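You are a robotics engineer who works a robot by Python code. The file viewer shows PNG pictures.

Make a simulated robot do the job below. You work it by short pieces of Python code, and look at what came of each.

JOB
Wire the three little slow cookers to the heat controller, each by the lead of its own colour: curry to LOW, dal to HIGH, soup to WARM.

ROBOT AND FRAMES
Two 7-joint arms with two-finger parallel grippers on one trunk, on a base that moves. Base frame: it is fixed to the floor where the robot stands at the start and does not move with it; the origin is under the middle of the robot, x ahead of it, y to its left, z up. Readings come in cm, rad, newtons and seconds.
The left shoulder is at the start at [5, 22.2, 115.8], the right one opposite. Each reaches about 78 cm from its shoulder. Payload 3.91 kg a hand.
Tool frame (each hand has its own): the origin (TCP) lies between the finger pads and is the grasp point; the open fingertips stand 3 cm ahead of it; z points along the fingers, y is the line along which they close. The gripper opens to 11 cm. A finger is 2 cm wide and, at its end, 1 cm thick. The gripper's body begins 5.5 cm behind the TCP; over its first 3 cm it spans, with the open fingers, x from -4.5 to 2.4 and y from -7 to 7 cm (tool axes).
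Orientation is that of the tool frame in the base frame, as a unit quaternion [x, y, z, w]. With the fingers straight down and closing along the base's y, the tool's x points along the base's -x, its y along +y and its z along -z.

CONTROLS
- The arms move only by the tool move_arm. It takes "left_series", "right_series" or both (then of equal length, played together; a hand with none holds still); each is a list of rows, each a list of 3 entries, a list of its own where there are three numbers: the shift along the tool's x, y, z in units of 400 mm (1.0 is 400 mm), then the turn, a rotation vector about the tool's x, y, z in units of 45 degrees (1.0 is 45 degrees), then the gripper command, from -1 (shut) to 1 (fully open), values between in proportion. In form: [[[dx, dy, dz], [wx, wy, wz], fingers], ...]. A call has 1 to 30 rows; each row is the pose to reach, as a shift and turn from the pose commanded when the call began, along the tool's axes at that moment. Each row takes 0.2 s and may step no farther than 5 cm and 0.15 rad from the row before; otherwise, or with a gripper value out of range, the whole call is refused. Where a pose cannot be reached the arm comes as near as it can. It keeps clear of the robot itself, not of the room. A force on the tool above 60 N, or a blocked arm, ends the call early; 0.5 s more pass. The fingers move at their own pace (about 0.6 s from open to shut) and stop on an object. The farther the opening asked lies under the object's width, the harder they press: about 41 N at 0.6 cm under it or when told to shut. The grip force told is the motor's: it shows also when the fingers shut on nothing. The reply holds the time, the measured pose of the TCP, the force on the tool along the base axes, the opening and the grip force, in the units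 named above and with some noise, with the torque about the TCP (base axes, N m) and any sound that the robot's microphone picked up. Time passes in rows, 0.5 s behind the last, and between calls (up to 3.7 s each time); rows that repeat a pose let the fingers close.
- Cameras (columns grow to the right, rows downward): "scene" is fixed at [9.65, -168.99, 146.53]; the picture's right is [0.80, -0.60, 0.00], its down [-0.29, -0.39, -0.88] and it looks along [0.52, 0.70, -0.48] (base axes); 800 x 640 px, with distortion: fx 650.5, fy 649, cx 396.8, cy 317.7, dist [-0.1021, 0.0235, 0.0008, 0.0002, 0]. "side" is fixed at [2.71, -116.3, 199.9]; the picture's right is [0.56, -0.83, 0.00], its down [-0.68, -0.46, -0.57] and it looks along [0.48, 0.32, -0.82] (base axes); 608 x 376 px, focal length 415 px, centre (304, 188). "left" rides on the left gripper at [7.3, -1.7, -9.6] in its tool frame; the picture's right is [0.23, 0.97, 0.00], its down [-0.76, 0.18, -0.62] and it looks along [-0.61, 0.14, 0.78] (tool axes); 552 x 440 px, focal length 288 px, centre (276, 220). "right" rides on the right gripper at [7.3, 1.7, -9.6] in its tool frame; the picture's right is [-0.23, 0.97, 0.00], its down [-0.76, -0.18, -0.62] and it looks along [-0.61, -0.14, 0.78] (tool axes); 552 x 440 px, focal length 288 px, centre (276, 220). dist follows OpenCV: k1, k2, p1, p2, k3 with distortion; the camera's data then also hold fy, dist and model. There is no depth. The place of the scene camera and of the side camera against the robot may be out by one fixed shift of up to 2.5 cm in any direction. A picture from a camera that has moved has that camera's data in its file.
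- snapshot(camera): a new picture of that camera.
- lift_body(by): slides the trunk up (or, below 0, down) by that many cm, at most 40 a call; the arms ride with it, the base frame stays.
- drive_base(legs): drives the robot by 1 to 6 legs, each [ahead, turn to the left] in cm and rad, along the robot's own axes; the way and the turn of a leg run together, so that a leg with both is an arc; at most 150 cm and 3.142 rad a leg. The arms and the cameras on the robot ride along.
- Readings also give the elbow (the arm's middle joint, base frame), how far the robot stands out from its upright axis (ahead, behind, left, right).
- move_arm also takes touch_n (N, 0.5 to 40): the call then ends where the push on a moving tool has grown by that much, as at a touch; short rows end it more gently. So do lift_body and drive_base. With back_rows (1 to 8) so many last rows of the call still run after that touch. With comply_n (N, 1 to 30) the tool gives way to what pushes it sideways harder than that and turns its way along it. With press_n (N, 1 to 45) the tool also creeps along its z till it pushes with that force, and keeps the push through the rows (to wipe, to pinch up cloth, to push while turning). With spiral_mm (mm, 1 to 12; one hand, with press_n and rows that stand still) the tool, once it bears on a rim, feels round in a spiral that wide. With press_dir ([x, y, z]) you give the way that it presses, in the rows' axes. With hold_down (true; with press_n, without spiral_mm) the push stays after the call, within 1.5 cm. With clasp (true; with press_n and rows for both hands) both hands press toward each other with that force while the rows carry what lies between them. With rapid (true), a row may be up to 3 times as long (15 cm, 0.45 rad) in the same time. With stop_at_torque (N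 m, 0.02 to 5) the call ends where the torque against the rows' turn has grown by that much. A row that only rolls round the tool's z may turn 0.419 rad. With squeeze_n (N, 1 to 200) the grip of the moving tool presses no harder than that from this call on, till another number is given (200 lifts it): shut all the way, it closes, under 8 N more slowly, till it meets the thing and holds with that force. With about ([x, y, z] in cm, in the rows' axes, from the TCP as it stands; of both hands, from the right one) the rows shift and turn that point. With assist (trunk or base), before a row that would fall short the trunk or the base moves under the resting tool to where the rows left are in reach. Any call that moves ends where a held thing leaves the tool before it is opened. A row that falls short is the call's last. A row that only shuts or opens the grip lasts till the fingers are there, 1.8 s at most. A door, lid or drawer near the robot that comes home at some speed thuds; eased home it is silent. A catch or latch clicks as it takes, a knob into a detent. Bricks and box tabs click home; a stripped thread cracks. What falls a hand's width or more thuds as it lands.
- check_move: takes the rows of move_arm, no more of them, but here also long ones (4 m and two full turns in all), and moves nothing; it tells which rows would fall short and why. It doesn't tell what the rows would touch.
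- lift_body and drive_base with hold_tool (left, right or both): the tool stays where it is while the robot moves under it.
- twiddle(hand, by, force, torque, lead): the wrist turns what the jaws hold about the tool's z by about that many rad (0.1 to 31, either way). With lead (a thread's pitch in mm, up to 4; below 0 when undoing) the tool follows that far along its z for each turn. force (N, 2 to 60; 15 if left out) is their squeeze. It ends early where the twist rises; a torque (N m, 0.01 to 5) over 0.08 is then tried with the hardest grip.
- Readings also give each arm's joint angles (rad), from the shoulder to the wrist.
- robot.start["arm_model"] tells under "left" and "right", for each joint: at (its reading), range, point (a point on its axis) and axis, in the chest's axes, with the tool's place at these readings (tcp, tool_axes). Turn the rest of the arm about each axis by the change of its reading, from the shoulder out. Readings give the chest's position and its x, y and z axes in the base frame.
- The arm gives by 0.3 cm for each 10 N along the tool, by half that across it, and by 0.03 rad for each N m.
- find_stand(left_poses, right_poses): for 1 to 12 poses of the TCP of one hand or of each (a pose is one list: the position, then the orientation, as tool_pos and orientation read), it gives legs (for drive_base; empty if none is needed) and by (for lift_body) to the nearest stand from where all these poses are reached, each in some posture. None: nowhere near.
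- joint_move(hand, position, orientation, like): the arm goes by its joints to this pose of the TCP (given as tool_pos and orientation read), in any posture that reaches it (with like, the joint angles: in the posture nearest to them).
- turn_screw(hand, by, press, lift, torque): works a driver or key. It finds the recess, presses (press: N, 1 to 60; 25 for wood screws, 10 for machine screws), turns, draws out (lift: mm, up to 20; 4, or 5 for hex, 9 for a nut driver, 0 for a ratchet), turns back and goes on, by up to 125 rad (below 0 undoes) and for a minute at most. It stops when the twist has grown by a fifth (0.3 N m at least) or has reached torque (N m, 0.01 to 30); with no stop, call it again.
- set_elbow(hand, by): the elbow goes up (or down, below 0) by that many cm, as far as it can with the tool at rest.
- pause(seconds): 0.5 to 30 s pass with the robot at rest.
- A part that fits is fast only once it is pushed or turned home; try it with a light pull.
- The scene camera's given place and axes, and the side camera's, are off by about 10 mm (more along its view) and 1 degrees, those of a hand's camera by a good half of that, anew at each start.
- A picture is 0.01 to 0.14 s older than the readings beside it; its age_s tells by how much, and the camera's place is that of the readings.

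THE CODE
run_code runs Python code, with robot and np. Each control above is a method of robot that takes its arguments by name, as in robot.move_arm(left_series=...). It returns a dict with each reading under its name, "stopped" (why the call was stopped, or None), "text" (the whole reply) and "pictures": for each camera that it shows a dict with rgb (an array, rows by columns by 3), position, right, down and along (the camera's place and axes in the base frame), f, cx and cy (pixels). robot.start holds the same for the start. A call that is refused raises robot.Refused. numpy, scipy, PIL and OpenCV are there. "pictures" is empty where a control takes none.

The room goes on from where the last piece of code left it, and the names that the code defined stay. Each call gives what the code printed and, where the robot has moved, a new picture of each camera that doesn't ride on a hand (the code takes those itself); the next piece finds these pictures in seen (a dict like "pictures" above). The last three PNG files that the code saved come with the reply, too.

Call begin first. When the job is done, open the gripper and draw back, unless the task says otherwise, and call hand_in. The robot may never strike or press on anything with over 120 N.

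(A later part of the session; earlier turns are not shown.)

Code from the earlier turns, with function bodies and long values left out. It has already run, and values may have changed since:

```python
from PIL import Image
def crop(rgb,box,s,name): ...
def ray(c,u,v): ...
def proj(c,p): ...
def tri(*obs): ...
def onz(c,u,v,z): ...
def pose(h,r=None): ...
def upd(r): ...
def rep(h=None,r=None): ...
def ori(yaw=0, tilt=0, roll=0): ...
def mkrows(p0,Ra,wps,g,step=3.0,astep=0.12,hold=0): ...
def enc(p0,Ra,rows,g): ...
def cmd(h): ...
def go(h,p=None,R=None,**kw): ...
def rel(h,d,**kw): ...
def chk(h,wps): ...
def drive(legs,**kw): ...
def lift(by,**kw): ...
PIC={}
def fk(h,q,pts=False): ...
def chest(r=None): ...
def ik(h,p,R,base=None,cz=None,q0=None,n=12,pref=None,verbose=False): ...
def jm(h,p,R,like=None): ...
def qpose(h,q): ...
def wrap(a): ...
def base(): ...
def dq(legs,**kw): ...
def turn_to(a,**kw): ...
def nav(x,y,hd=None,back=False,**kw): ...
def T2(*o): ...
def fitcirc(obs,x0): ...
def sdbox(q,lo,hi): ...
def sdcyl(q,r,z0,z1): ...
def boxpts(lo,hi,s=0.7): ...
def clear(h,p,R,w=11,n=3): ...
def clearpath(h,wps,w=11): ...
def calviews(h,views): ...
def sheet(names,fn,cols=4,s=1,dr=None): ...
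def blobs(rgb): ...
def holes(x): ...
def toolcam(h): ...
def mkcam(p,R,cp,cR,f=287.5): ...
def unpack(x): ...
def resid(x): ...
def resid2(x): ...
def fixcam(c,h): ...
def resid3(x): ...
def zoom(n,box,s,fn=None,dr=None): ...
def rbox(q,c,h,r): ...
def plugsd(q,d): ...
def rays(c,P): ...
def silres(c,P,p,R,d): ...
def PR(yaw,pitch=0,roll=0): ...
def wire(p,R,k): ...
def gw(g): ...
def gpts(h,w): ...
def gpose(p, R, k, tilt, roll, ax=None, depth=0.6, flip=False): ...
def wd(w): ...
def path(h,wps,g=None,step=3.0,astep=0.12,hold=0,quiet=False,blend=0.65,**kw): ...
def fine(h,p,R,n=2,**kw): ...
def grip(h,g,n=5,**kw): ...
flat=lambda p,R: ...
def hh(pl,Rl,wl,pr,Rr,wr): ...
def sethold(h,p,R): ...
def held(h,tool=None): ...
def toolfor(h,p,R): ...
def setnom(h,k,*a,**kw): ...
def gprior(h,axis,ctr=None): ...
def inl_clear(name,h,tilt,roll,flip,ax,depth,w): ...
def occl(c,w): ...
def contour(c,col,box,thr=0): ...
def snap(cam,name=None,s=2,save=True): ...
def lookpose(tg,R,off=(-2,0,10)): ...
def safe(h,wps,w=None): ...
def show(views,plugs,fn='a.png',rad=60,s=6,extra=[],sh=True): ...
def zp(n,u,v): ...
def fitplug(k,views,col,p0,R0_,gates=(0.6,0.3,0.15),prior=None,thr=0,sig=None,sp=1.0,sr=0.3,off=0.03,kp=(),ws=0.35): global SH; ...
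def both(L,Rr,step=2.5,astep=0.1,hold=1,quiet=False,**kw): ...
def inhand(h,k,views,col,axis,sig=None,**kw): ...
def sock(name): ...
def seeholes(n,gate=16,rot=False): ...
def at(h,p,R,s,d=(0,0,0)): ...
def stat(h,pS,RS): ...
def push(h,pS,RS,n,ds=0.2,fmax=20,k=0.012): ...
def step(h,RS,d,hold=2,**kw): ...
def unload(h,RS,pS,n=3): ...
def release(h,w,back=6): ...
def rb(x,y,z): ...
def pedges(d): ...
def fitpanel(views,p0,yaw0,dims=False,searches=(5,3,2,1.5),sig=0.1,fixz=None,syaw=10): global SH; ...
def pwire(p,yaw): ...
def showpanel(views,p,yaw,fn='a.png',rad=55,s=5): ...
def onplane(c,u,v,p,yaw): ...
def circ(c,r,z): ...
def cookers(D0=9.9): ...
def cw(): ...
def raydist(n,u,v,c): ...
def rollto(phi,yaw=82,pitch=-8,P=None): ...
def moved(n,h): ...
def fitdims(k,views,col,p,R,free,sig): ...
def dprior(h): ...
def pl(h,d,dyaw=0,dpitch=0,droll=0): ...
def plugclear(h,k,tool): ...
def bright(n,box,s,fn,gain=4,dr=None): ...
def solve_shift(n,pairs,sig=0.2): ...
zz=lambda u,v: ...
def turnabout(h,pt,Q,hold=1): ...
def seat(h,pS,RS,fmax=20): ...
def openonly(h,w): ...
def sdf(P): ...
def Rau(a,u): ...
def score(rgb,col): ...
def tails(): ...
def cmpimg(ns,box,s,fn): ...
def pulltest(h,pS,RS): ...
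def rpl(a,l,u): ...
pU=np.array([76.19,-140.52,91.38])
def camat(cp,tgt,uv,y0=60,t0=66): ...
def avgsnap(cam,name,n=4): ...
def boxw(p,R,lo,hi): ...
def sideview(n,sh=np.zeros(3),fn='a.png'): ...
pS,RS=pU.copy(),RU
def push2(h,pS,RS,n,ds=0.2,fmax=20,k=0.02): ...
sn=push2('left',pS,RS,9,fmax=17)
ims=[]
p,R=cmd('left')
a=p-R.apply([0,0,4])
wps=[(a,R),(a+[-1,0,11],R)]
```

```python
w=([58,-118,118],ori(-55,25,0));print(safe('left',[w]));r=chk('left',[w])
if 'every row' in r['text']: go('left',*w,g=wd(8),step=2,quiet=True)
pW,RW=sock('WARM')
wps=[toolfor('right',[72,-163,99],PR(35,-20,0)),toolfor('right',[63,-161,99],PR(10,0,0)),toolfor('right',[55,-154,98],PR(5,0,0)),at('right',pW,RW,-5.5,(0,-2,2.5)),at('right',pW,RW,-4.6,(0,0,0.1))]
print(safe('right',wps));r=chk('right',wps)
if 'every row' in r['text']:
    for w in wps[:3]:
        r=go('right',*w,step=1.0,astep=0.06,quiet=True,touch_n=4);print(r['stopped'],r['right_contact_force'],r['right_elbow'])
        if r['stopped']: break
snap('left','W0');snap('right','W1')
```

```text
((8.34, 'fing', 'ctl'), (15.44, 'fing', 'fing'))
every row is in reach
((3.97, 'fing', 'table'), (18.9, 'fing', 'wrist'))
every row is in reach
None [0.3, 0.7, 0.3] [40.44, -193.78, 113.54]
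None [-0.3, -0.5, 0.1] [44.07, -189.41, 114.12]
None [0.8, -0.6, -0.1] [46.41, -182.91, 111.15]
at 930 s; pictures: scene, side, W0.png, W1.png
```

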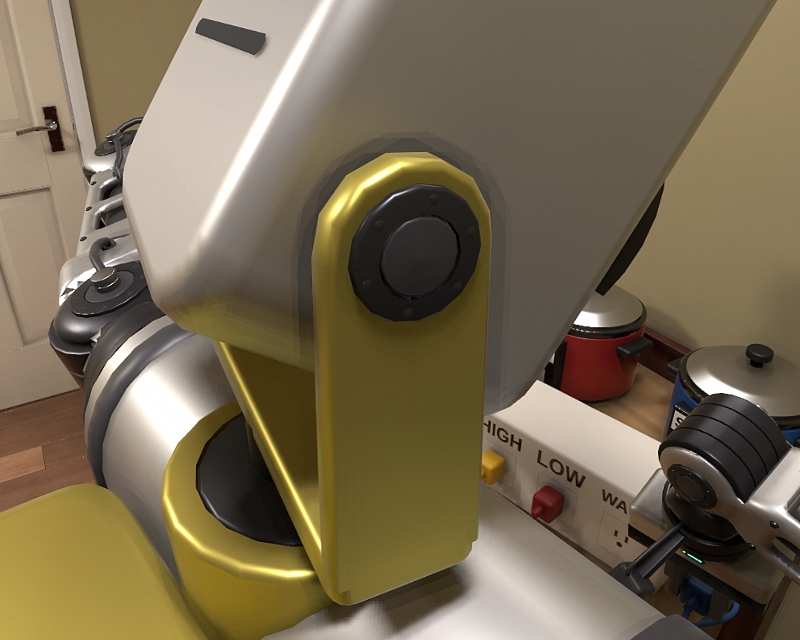

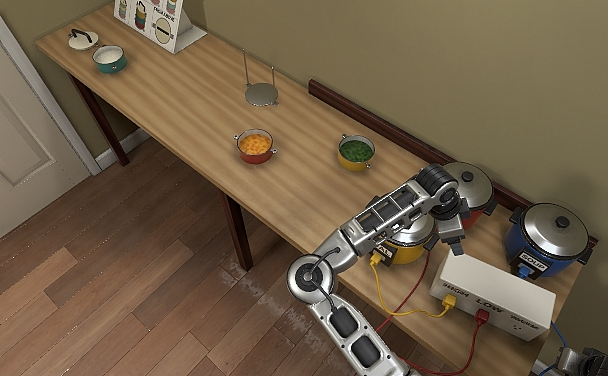

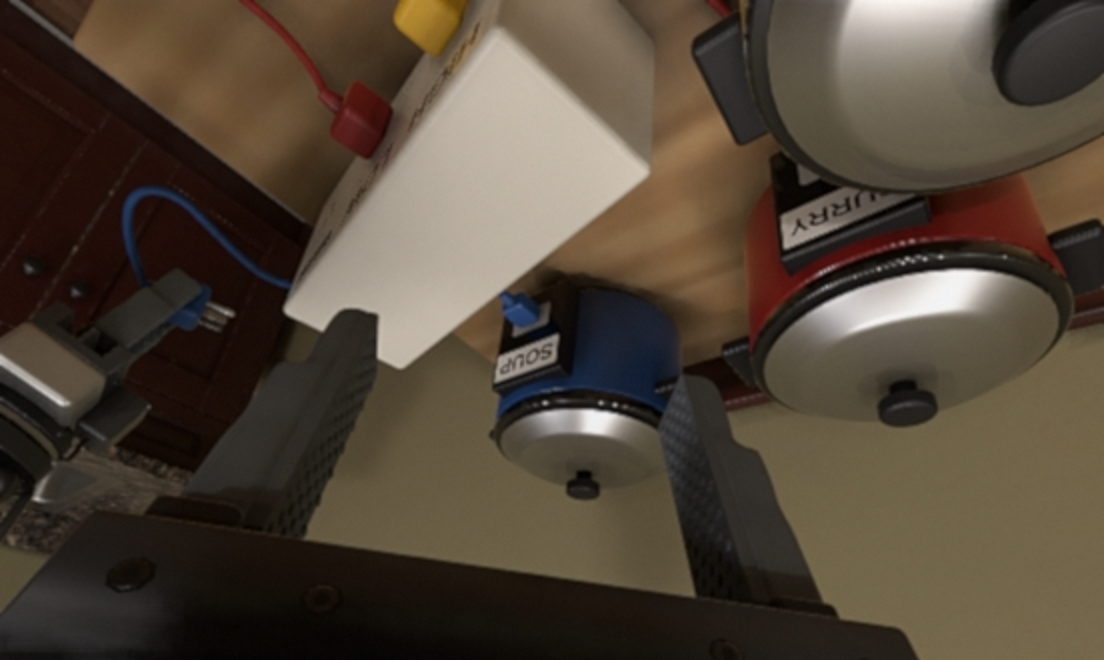

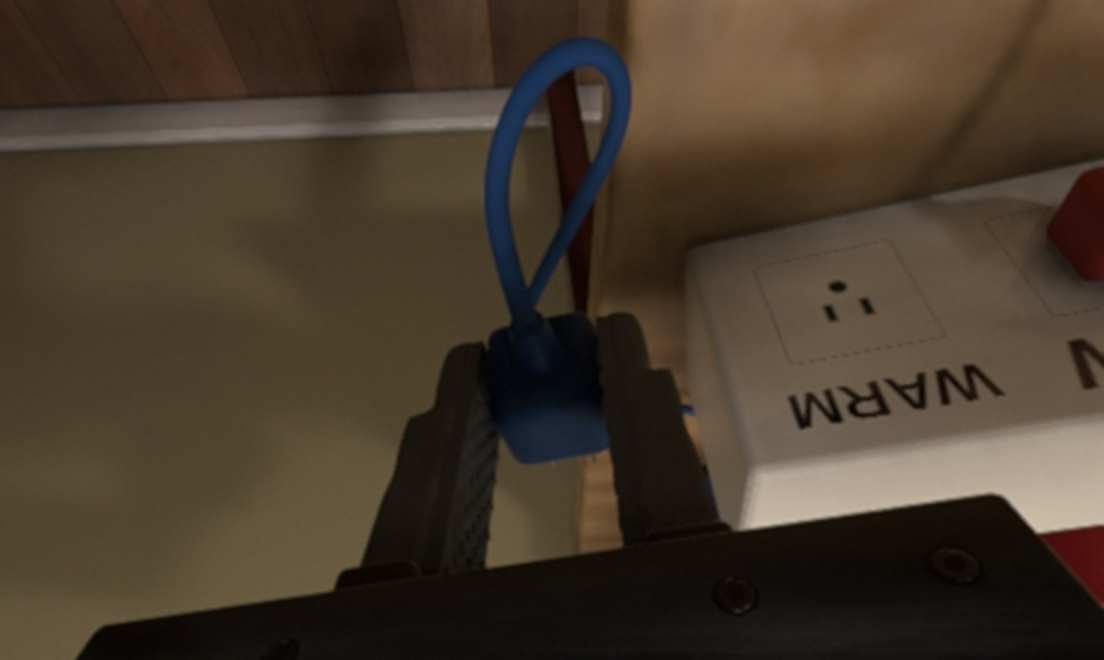

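```python
x0=seeholes('W1')
wps=[at('right',pW,RW,-5.0,(0,-3,6)),at('right',pW,RW,-4.8,(0,0,3)),at('right',pW,RW,-4.6,(0,0,0))]
print(safe('right',wps));r=chk('right',wps)
if 'every row' in r['text']:
    for w in wps:
        r=go('right',*w,step=0.7,astep=0.06,quiet=True,touch_n=3,hold=1);print(r['stopped'],r['right_contact_force'],r['right_elbow'])
        if r['stopped']: break
    stat('right',pW,RW)
snap('left','W2');snap('right','W3');x1=seeholes('W3')
```

```text
W1 sockets [2] shift [-0.06 -0.05 -0.01] yaw 0.01 res 0.2
((3.87, 'fing', 'table'), (18.33, 'fing', 'body'))
every row is in reach
None [0.1, -0.4, -0.7] [48.71, -175.84, 113.62]
None [0.7, 0.4, -0.5] [48.51, -173.15, 112.57]
None [0.1, -1.4, 1.2] [47.58, -173.29, 111.11]
rel [-4.63  0.02 -0.06] rot [ 0.2  0.4 -0.1] F [-0.  -1.4  1.2] T [-0.05 -0.03  0.01] w 2.68 None []
W3 sockets [2] shift [-0.09 -0.04 -0.08] yaw -0.02 res 0.3
at 938 s; pictures: scene, side, W2.png, W3.png
```

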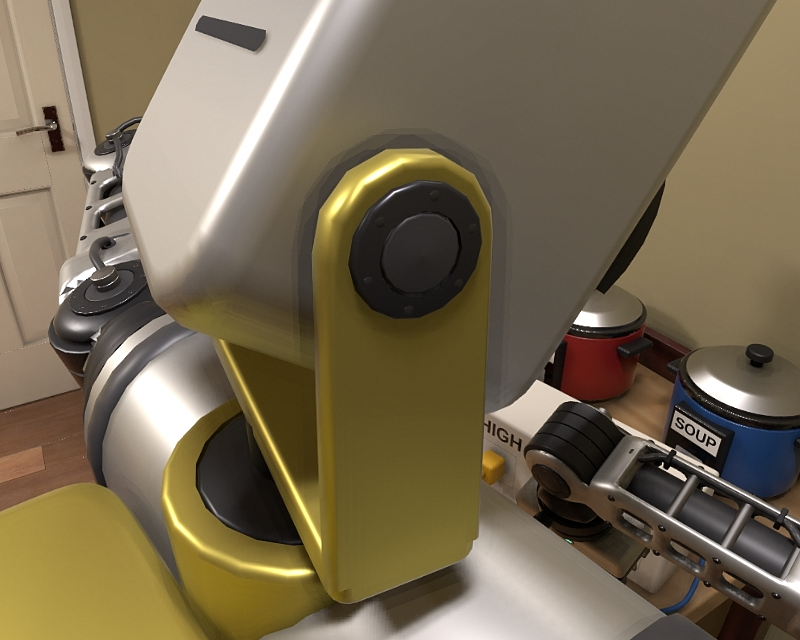

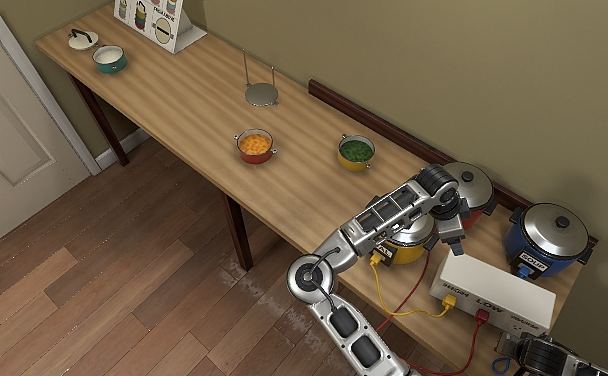

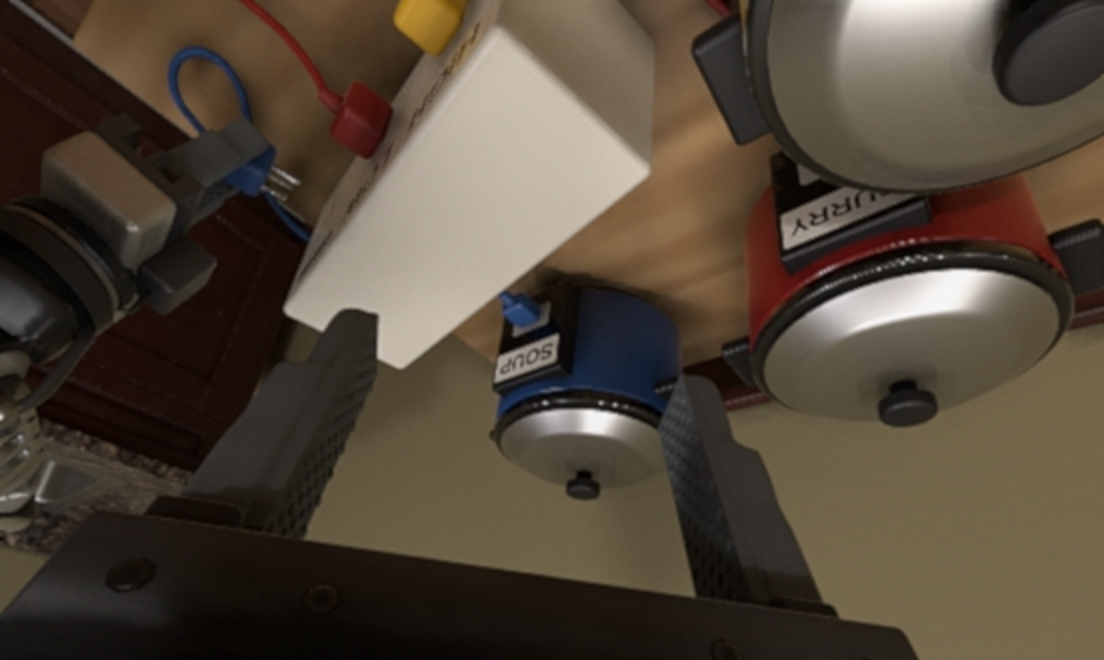

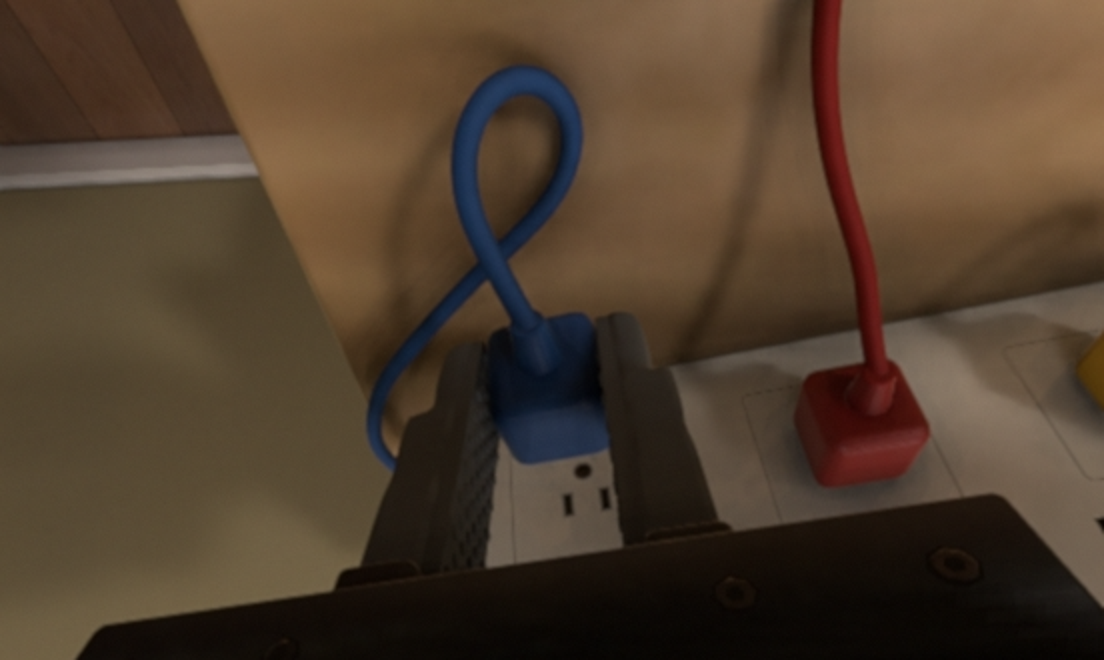

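```python
pS,RS=pW+(x0[:3]+x1[:3])/2,RW
go('right',*pl('right',[-2.7,0,0]),step=0.4,hold=1,quiet=True);fine('right',*pl('right',[-2.7,0,0]),n=1);stat('right',pS,RS)
snap('right','W4',save=False)
push2('right',pS,RS,7,fmax=4.5)
snap('right','W5',save=False);cmpimg(['W3','W4','W5'],(245,190,325,270),7,'a.png')
```

```text
rel [-2.58  0.06  0.12] rot [-0.1  0.1  0. ] F [-0.1 -0.2  0.1] T [ 0.    0.   -0.03] w 2.68 None []
rel [-2.35  0.14 -0.04] rot [-0.1  0.1  0. ] F [-0.2  0.5  0. ] T [-0.05 -0.02 -0.04] w 2.68 None []
rel [-2.3   0.05 -0.08] rot [-0.1  0.1  0. ] F [-0.1 -0.2 -0.1] T [-0.03 -0.03 -0.01] w 2.68 None []
rel [-2.03 -0.03 -0.12] rot [0.  0.1 0. ] F [-0.2 -1.2  1.1] T [-0.02  0.01 -0.05] w 2.68 None []
rel [-1.84 -0.    0.  ] rot [-0.1  0.1  0. ] F [-0.7 -0.6  0.3] T [ 0.    0.04 -0.03] w 2.68 None []
rel [-1.64  0.01  0.06] rot [-0.1  0.1  0. ] F [-0.6 -0.3  0.8] T [-0.01  0.02 -0.01] w 2.68 None []
rel [-1.56 -0.01 -0.  ] rot [-0.1 -0.1  0. ] F [-1.9  0.5  2.3] T [-0.01 -0.05  0.03] w 2.68 None []
rel [-1.22  0.01  0.16] rot [-0.1  0.2  0. ] F [-2.  -0.  -1.8] T [0.09 0.08 0.06] w 2.68 None []
at 946 s; pictures: scene, side, a.png
```

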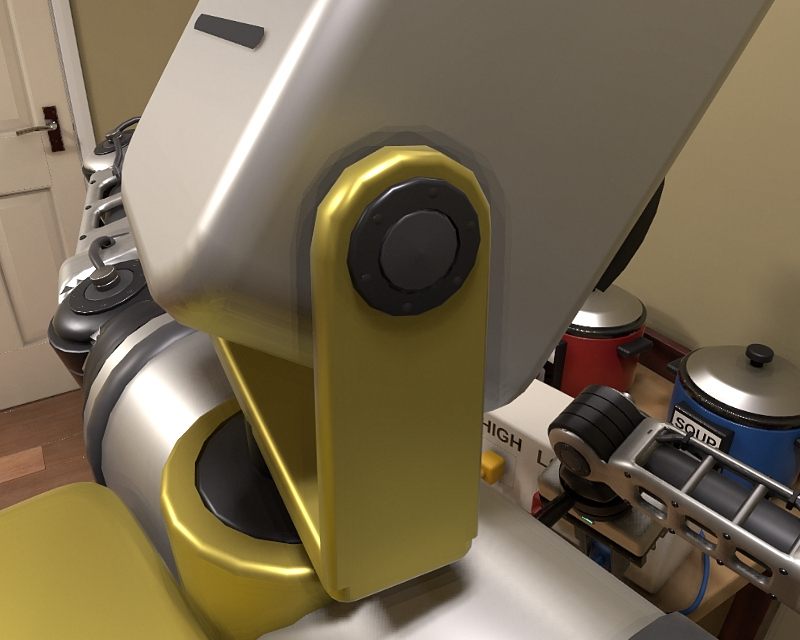

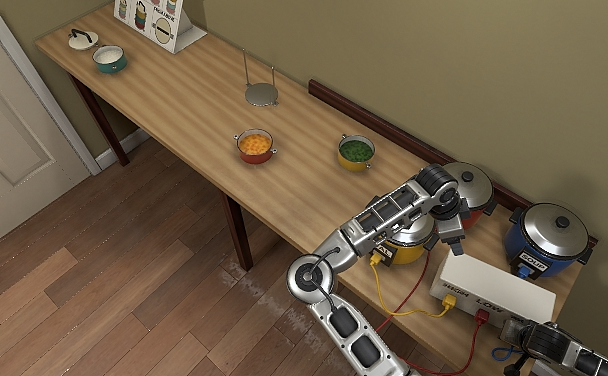

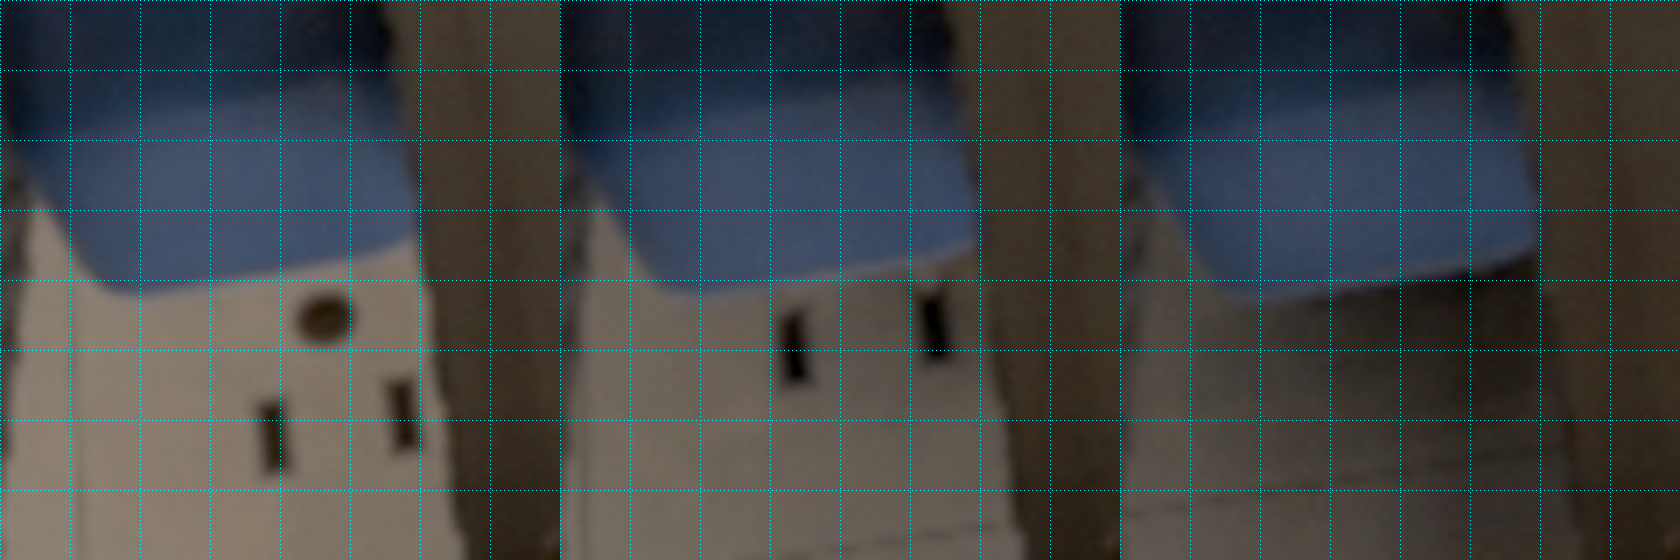

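```python
sn=push2('right',pS,RS,11,fmax=17);print('snap',sn)
snap('right','W6',save=False);snap('left','W7');cmpimg(['R6','W6'],(230,160,330,280),6,'a.png')
```

```text
rel [-1.17 -0.07  0.14] rot [-0.1  0.2  0. ] F [-4.   1.1 -1. ] T [0.   0.13 0.  ] w 2.68 None []
rel [-0.93 -0.04 -0.02] rot [-0.1  0.2 -0.1] F [-4.6 -0.5 -0.4] T [ 0.02  0.1  -0.01] w 2.68 None []
rel [-0.82 -0.04  0.06] rot [-0.1  0.3 -0.1] F [-5.6  0.1  0.5] T [0.01 0.09 0.02] w 2.68 None []
rel [-0.74 -0.11  0.07] rot [-0.2  0.4 -0.1] F [-8.  -1.5  0. ] T [ 0.05  0.18 -0.06] w 2.68 None []
rel [-0.65 -0.06  0.06] rot [-0.1  0.6  0. ] F [-8.8  0.5  0.5] T [ 0.01  0.23 -0.03] w 2.68 None []
rel [-0.61 -0.06  0.04] rot [-0.2  0.4  0. ] F [-10.7  -2.5   1.8] T [ 0.01  0.19 -0.07] w 2.68 None []
rel [-0.45  0.03  0.14] rot [-0.1  0.8  0.1] F [-14.3  -1.8   1.8] T [ 0.04  0.23 -0.05] w 2.68 None []
rel [-0.17  0.    0.12] rot [0.  0.8 0.2] F [-11.7  -0.6  -0.3] T [ 0.06  0.21 -0.01] w 2.68 None ['heard: snap']
snap True
at 953 s; pictures: scene, side, W7.png, a.png
```

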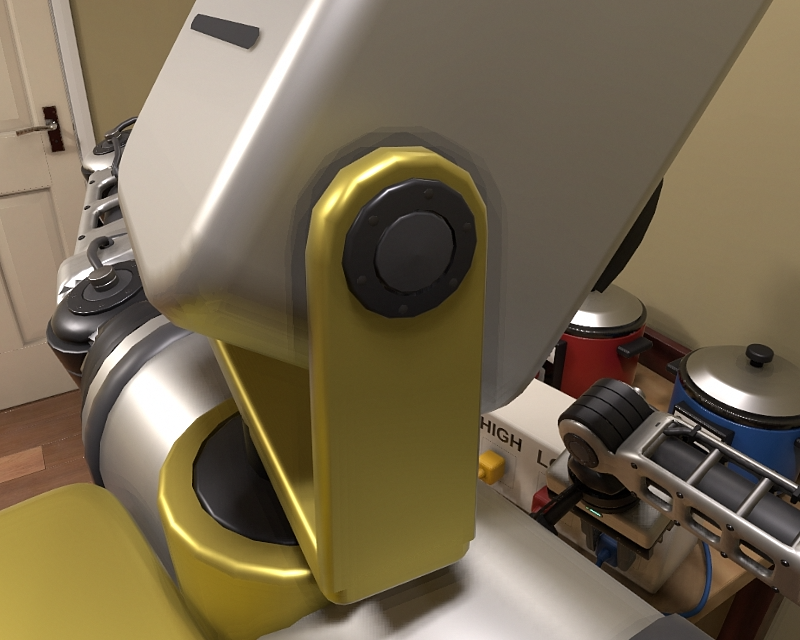

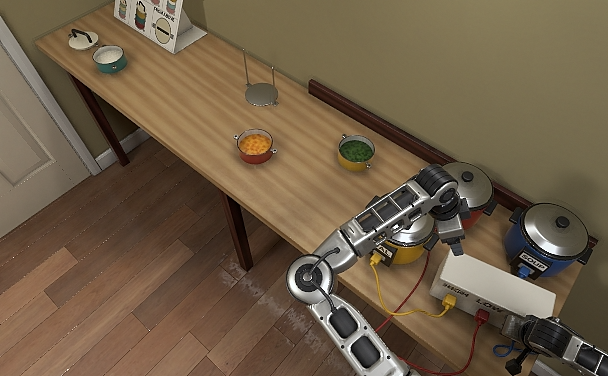

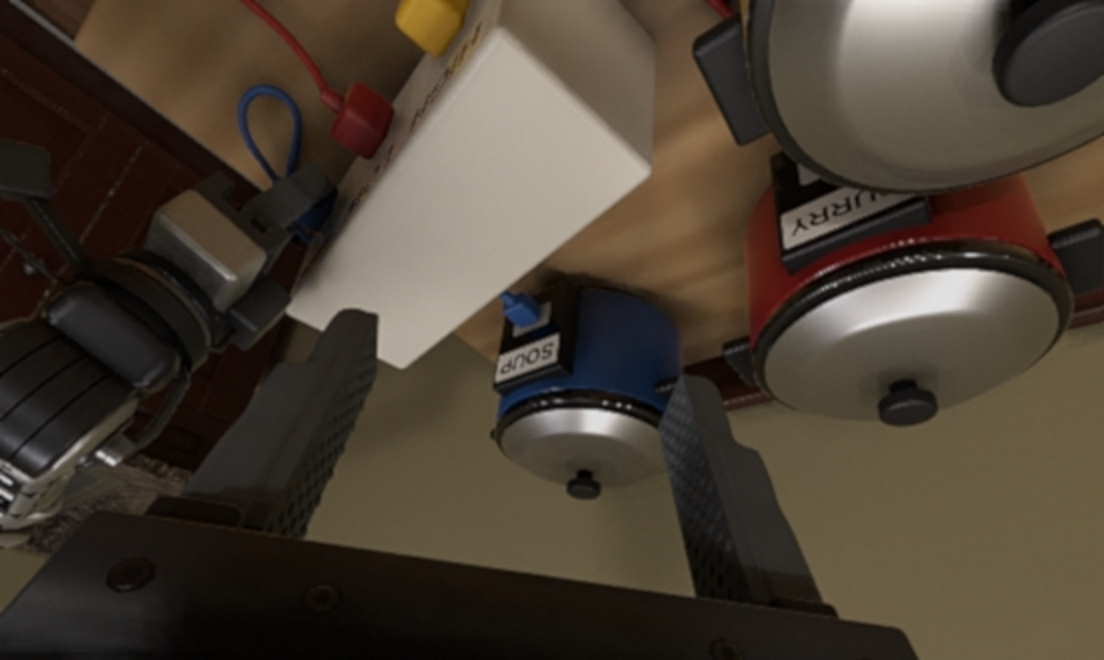

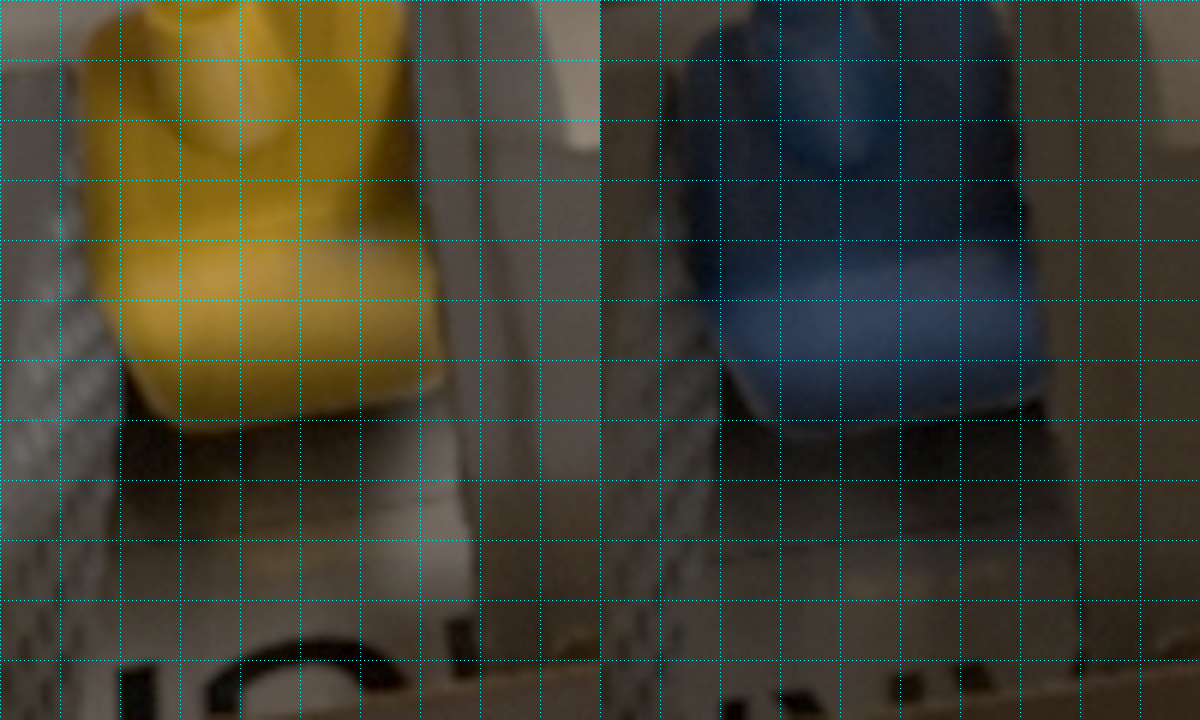

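```python
push('right',pS,RS,3,ds=0.14,fmax=13.8,k=0.02)
snap('right','W8',save=False)
pulltest('right',pS,RS)
snap('right','W9',save=False);cmpimg(['W6','W8','W9'],(240,190,330,280),6,'a.png')
```

```text
rel [0.   0.02 0.13] rot [0.  0.8 0.2] F [-12.3  -0.1   0.2] T [ 0.07  0.22 -0.01] w 2.68 None []
rel [ 0.03 -0.08  0.07] rot [-0.1  0.8  0.1] F [-12.5  -2.3  -3.1] T [0.05 0.19 0.05] w 2.68 None []
rel [ 0.06 -0.09  0.08] rot [-0.1  0.6  0.2] F [-14.2  -1.2  -0.8] T [0.03 0.13 0.04] w 2.68 None []
rel [ 0.07 -0.1   0.07] rot [-0.1  0.4  0.1] F [-8.5  0.5  1.2] T [0.04 0.09 0.07] w 2.68 None []
rel [ 0.07 -0.09  0.06] rot [0.1 0.1 0.3] F [-4.4  1.3  0.9] T [0.04 0.12 0.12] w 2.68 None []
rel [ 0.07 -0.08  0.07] rot [ 0.1 -0.1  0.2] F [-2.7  1.1  0.2] T [0.08 0.05 0.08] w 2.68 None []
rel [ 0.09 -0.05  0.09] rot [ 0.1 -0.2  0.1] F [1.4 2.1 2.5] T [ 0.07 -0.02  0.09] w 2.68 None []
rel [ 0.09 -0.06  0.09] rot [ 0.1 -0.2  0.1] F [4.7 3.9 0.9] T [ 0.12 -0.03  0.12] w 2.68 None []
pull: rel [ 0.09 -0.06  0.09] rot [ 0.1 -0.2  0.1] F [4.7 3.9 0.9] T [ 0.12 -0.03  0.12] w 2.68 None []
rel [ 0.09 -0.04  0.1 ] rot [-0.1 -0.1 -0.1] F [ 0.4 -0.3  0.8] T [ 0.05 -0.07 -0.02] w 2.68 None []
at 962 s; pictures: scene, side, a.png
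```

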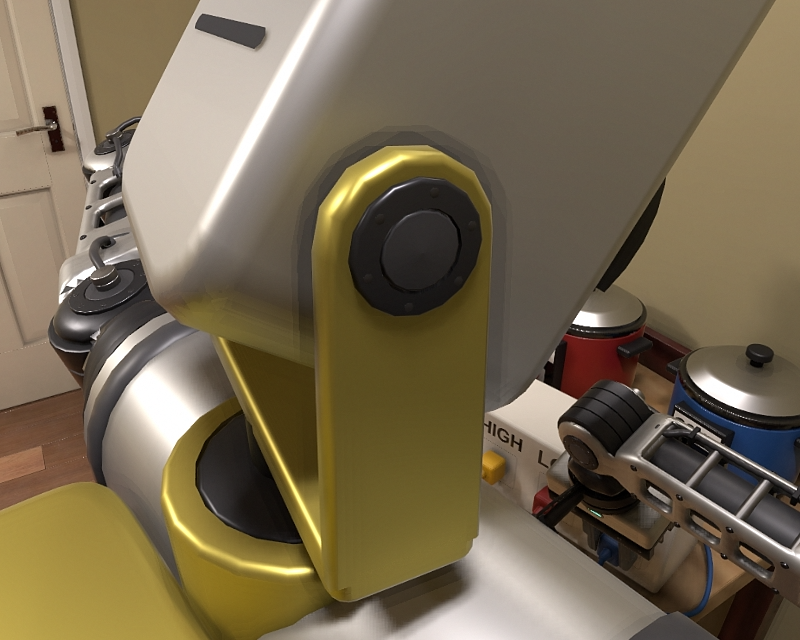

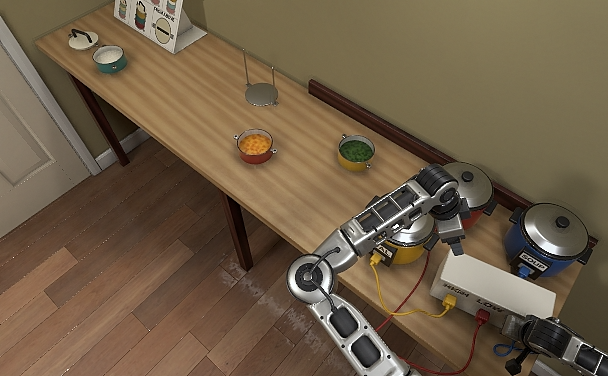

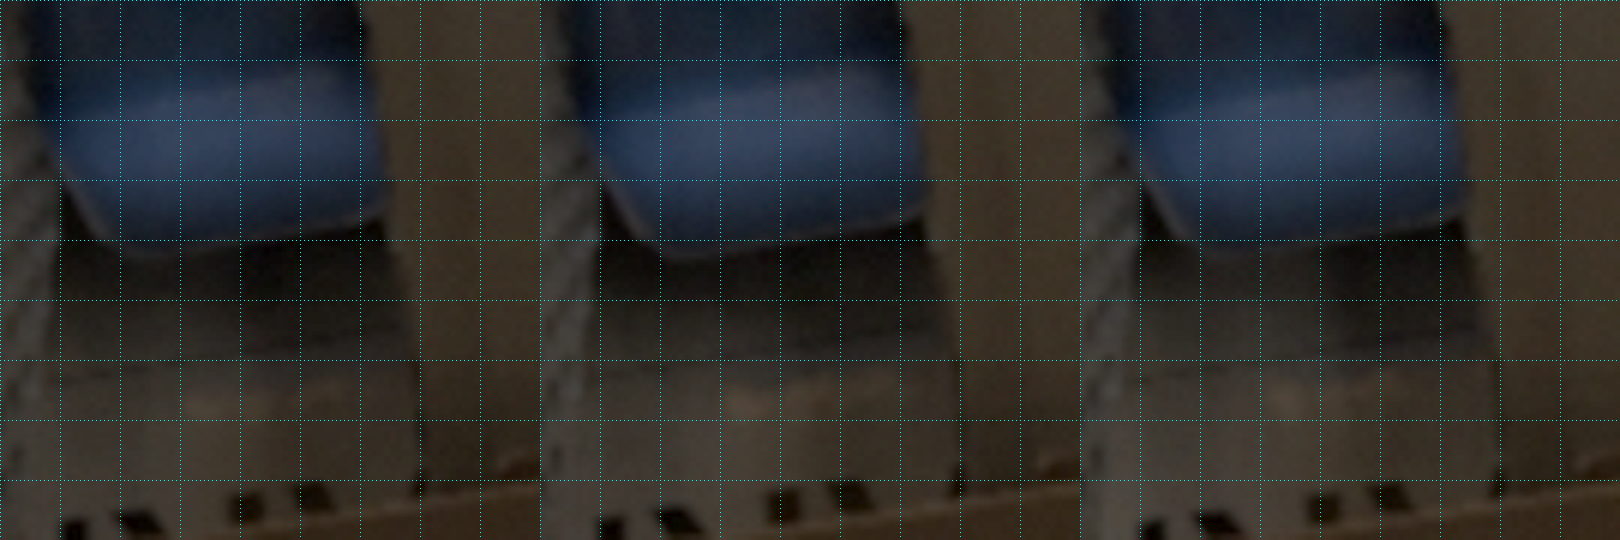

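```python
openonly('right',3.8)
p,R=cmd('right');a=p-R.apply([0,0,4]);wps=[(a,R),(a+[-1.5,0,10],R)];print(safe('right',wps))
path('right',wps,step=0.6,touch_n=4,hold=2)
snap('right','F0')
go('left',[50,-108,120],ori(-10,5,0),step=2,quiet=True)
pL=sock('LOW')[0]
w=(np.array([63.5,-136,106]),ori(5,-8,0));s=safe('right',[(w[0]+[-4,0,4],w[1]),w],9);print(s);r=chk('right',[w])
if 'every row' in r['text'] and s[0][0]>2.5 and s[1][0]>5:
    path('right',[(w[0]+[-4,0,4],w[1]),w],g=wd(9),step=1.5,hold=2,quiet=True);snap('right','F1')
```

```text
((1.25, 'fing', 'ctl'), (15.66, 'fing', 'body'))
right p [  53.13 -143.84  107.66] x [-0.94 -0.09 -0.34] z [ 0.34  0.03 -0.94] F [-0.6, 1.6, -0.5] T [0.04, -0.02, 0.02] w 3.81 g 0.0
  t 969.5 stopped None base [14.61, -151.6, 0.036] chest [14.84, -151.8, 124.12]
   ["right joints allow a turn about the tool's z of: [1.396, -4.712]"]
((4.64, 'fing', 'ctl'), (18.88, 'fing', 'body'))
right hand would fall short: row 1 (row 1: joint 2 at its end (1 is at the shoulder); short by 1.1 cm and 0.035 rad; no clear posture reaches the last pose from here; it does with the base 10.0 cm ahead and 0.0 to the left; it does with the tool turned by [0.192, -0.175, -0.017] rad about the base axes; with assist the robot looks for a place from which the rows are in reach)
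at 972 s; pictures: scene, side, F0.png
```

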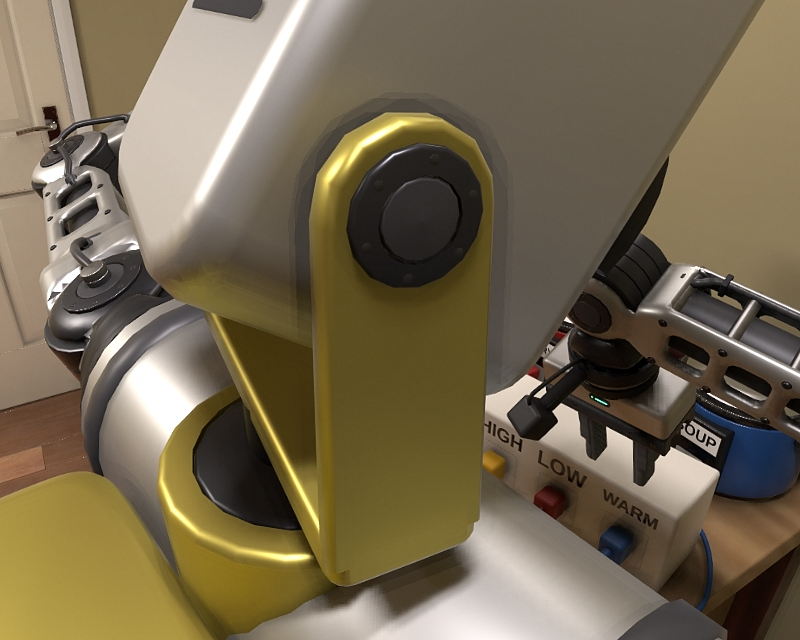

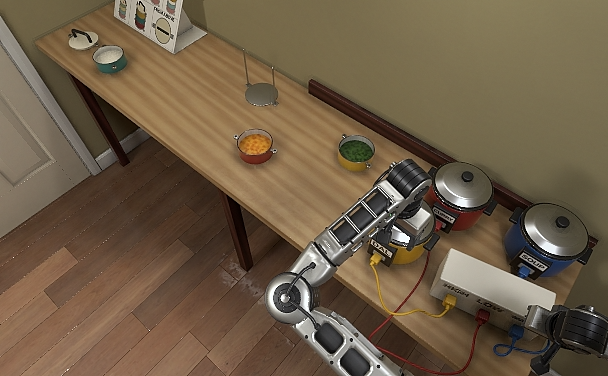

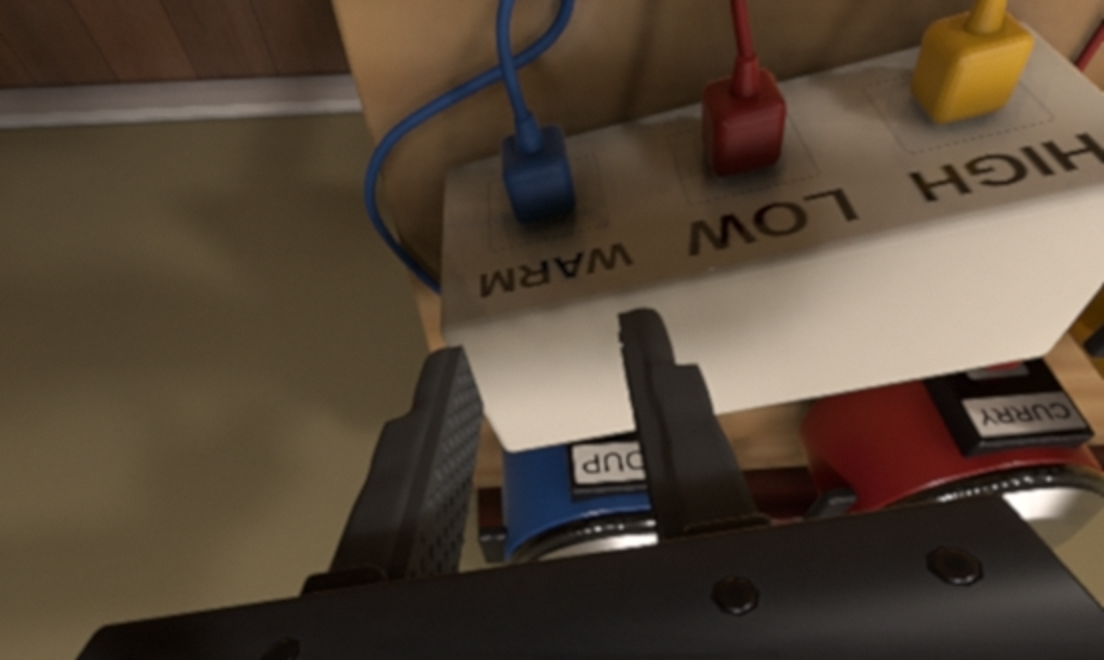

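```python
w=([45,-172,118],ori(0,5,0));print(safe('right',[w]));r=chk('right',[w])
if 'every row' in r['text']: go('right',*w,g=1,step=2,quiet=True)
VV={'F2':([62.5,-106,112.5],ori(-7,-10,0)),'F3':([63.5,-133,108],ori(5,-10,0)),'F4':([81,-127,113],ori(-5,-8,0))}
for n,w in VV.items():
    w=(np.array(w[0],float),w[1]);wps=[(np.r_[cmd('left')[0][:2],max(113,cmd('left')[0][2])],cmd('left')[1]),(np.r_[w[0][:2],113],w[1]),w]
    s=safe('left',wps,11);print(n,s);r=chk('left',wps)
    if 'every row' in r['text'] and s[0][0]>3 and s[1][0]>5:
        path('left',wps,g=1,step=2,hold=2,quiet=True);snap('left',n)
```

```text
((8.87, 'fing', 'ctl'), (27.13, 'fing', 'body'))
every row is in reach
F2 ((6.79, 'fing', 'dal'), (50.17, 'fing', 'fing'))
every row is in reach
F3 ((5.65, 'fing', 'dal'), (28.67, 'cam', 'fing'))
every row is in reach
F4 ((7.3, 'fing', 'curry'), (28.58, 'cam', 'fing'))
left hand would fall short: row 2, 3 (row 2: joint 4 at its end (1 is at the shoulder); short by 7.3 cm and 0.07 rad; no clear posture reaches the last pose from here; it does with the base 20.0 cm ahead and 0.0 to the left; with assist the robot looks for a place from which the rows are in reach)
at 983 s; pictures: scene, side, F2.png, F3.png
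```

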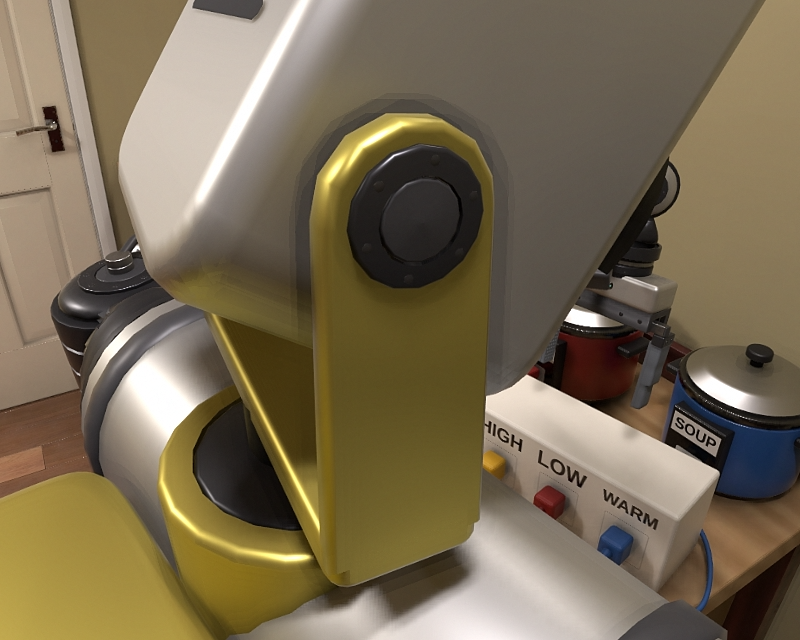

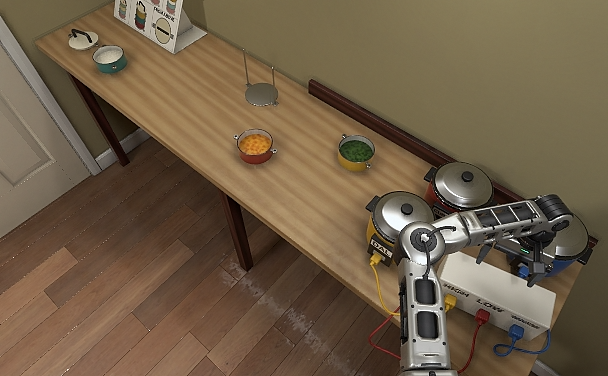

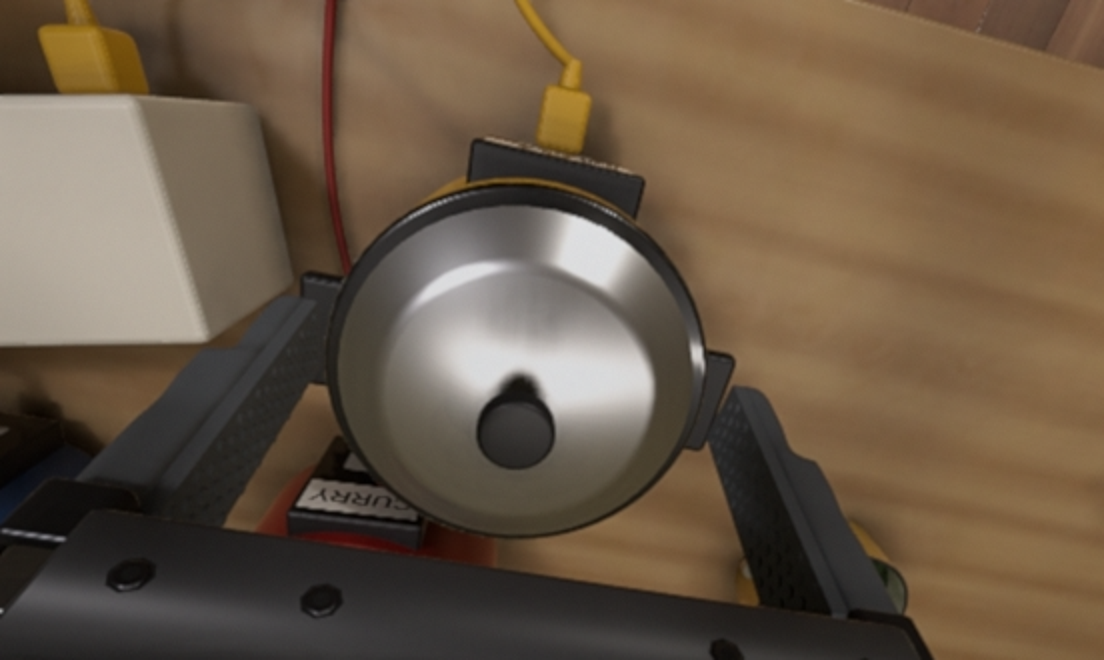

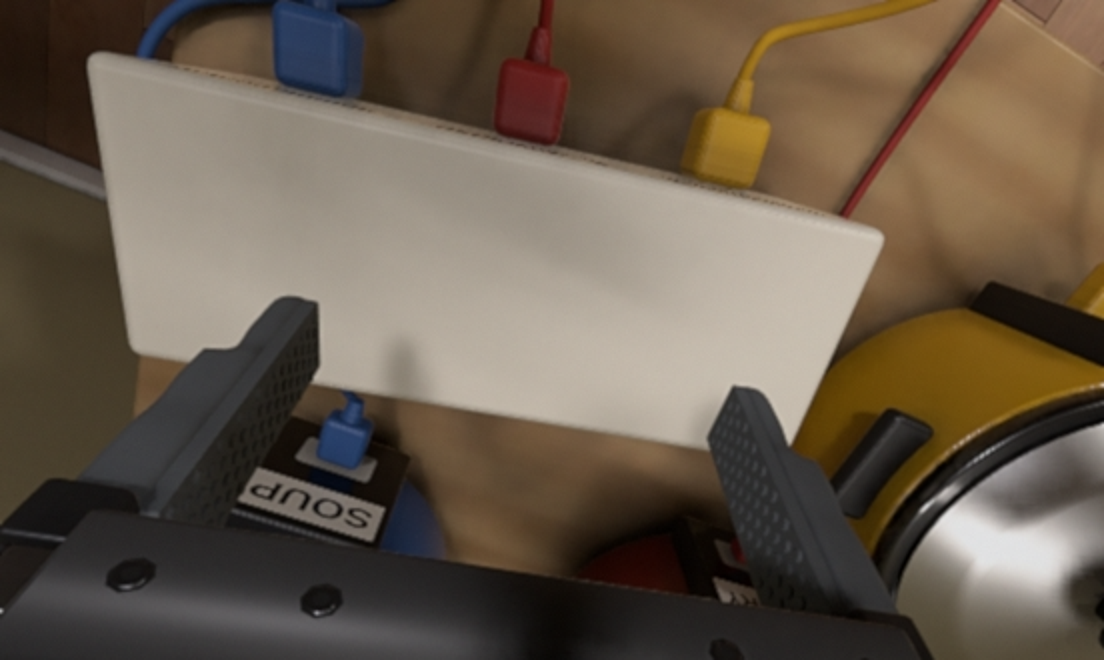

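```python
w=(np.array([75,-127,111.5]),ori(-5,8,0));wps=[(cmd('left')[0]+[0,0,4],cmd('left')[1]),w]
s=safe('left',wps,11);print(s);r=chk('left',wps)
if 'every row' in r['text'] and s[0][0]>3:
    path('left',wps,step=2,hold=2,quiet=True);snap('left','F4')
wps=[(cmd('left')[0]+[-4,0,6],ori(0,8,0)),(rb(38,22,118),ori(2,0,0))];print(safe('left',wps));r=chk('left',wps)
if 'every row' in r['text']: path('left',wps,step=2.5,quiet=True)
dq([[-32,0]]);rep()
```

```text
((8.45, 'fing', 'ctl'), (28.59, 'cam', 'fing'))
every row is in reach
((10.92, 'fing', 'curry'), (30.13, 'fing', 'fing'))
every row is in reach
left p [  20.3  -129.64  118.01] x [-1.   -0.03 -0.  ] z [ 0.  0. -1.] F [-0.4, 0.7, -0.3] T [-0.02, 0.01, -0.01] w 11.0 g 0.1
right p [  13.43 -173.12  118.19] x [-1.    0.   -0.09] z [ 0.09 -0.   -1.  ] F [-0.1, -0.1, -0.7] T [0.0, 0.01, -0.01] w 11.0 g 0.0
  t 990.5 stopped None base [-16.51, -152.78, 0.026] chest [-16.66, -152.7, 124.34]
at 990 s; pictures: scene, side, F4.png
```

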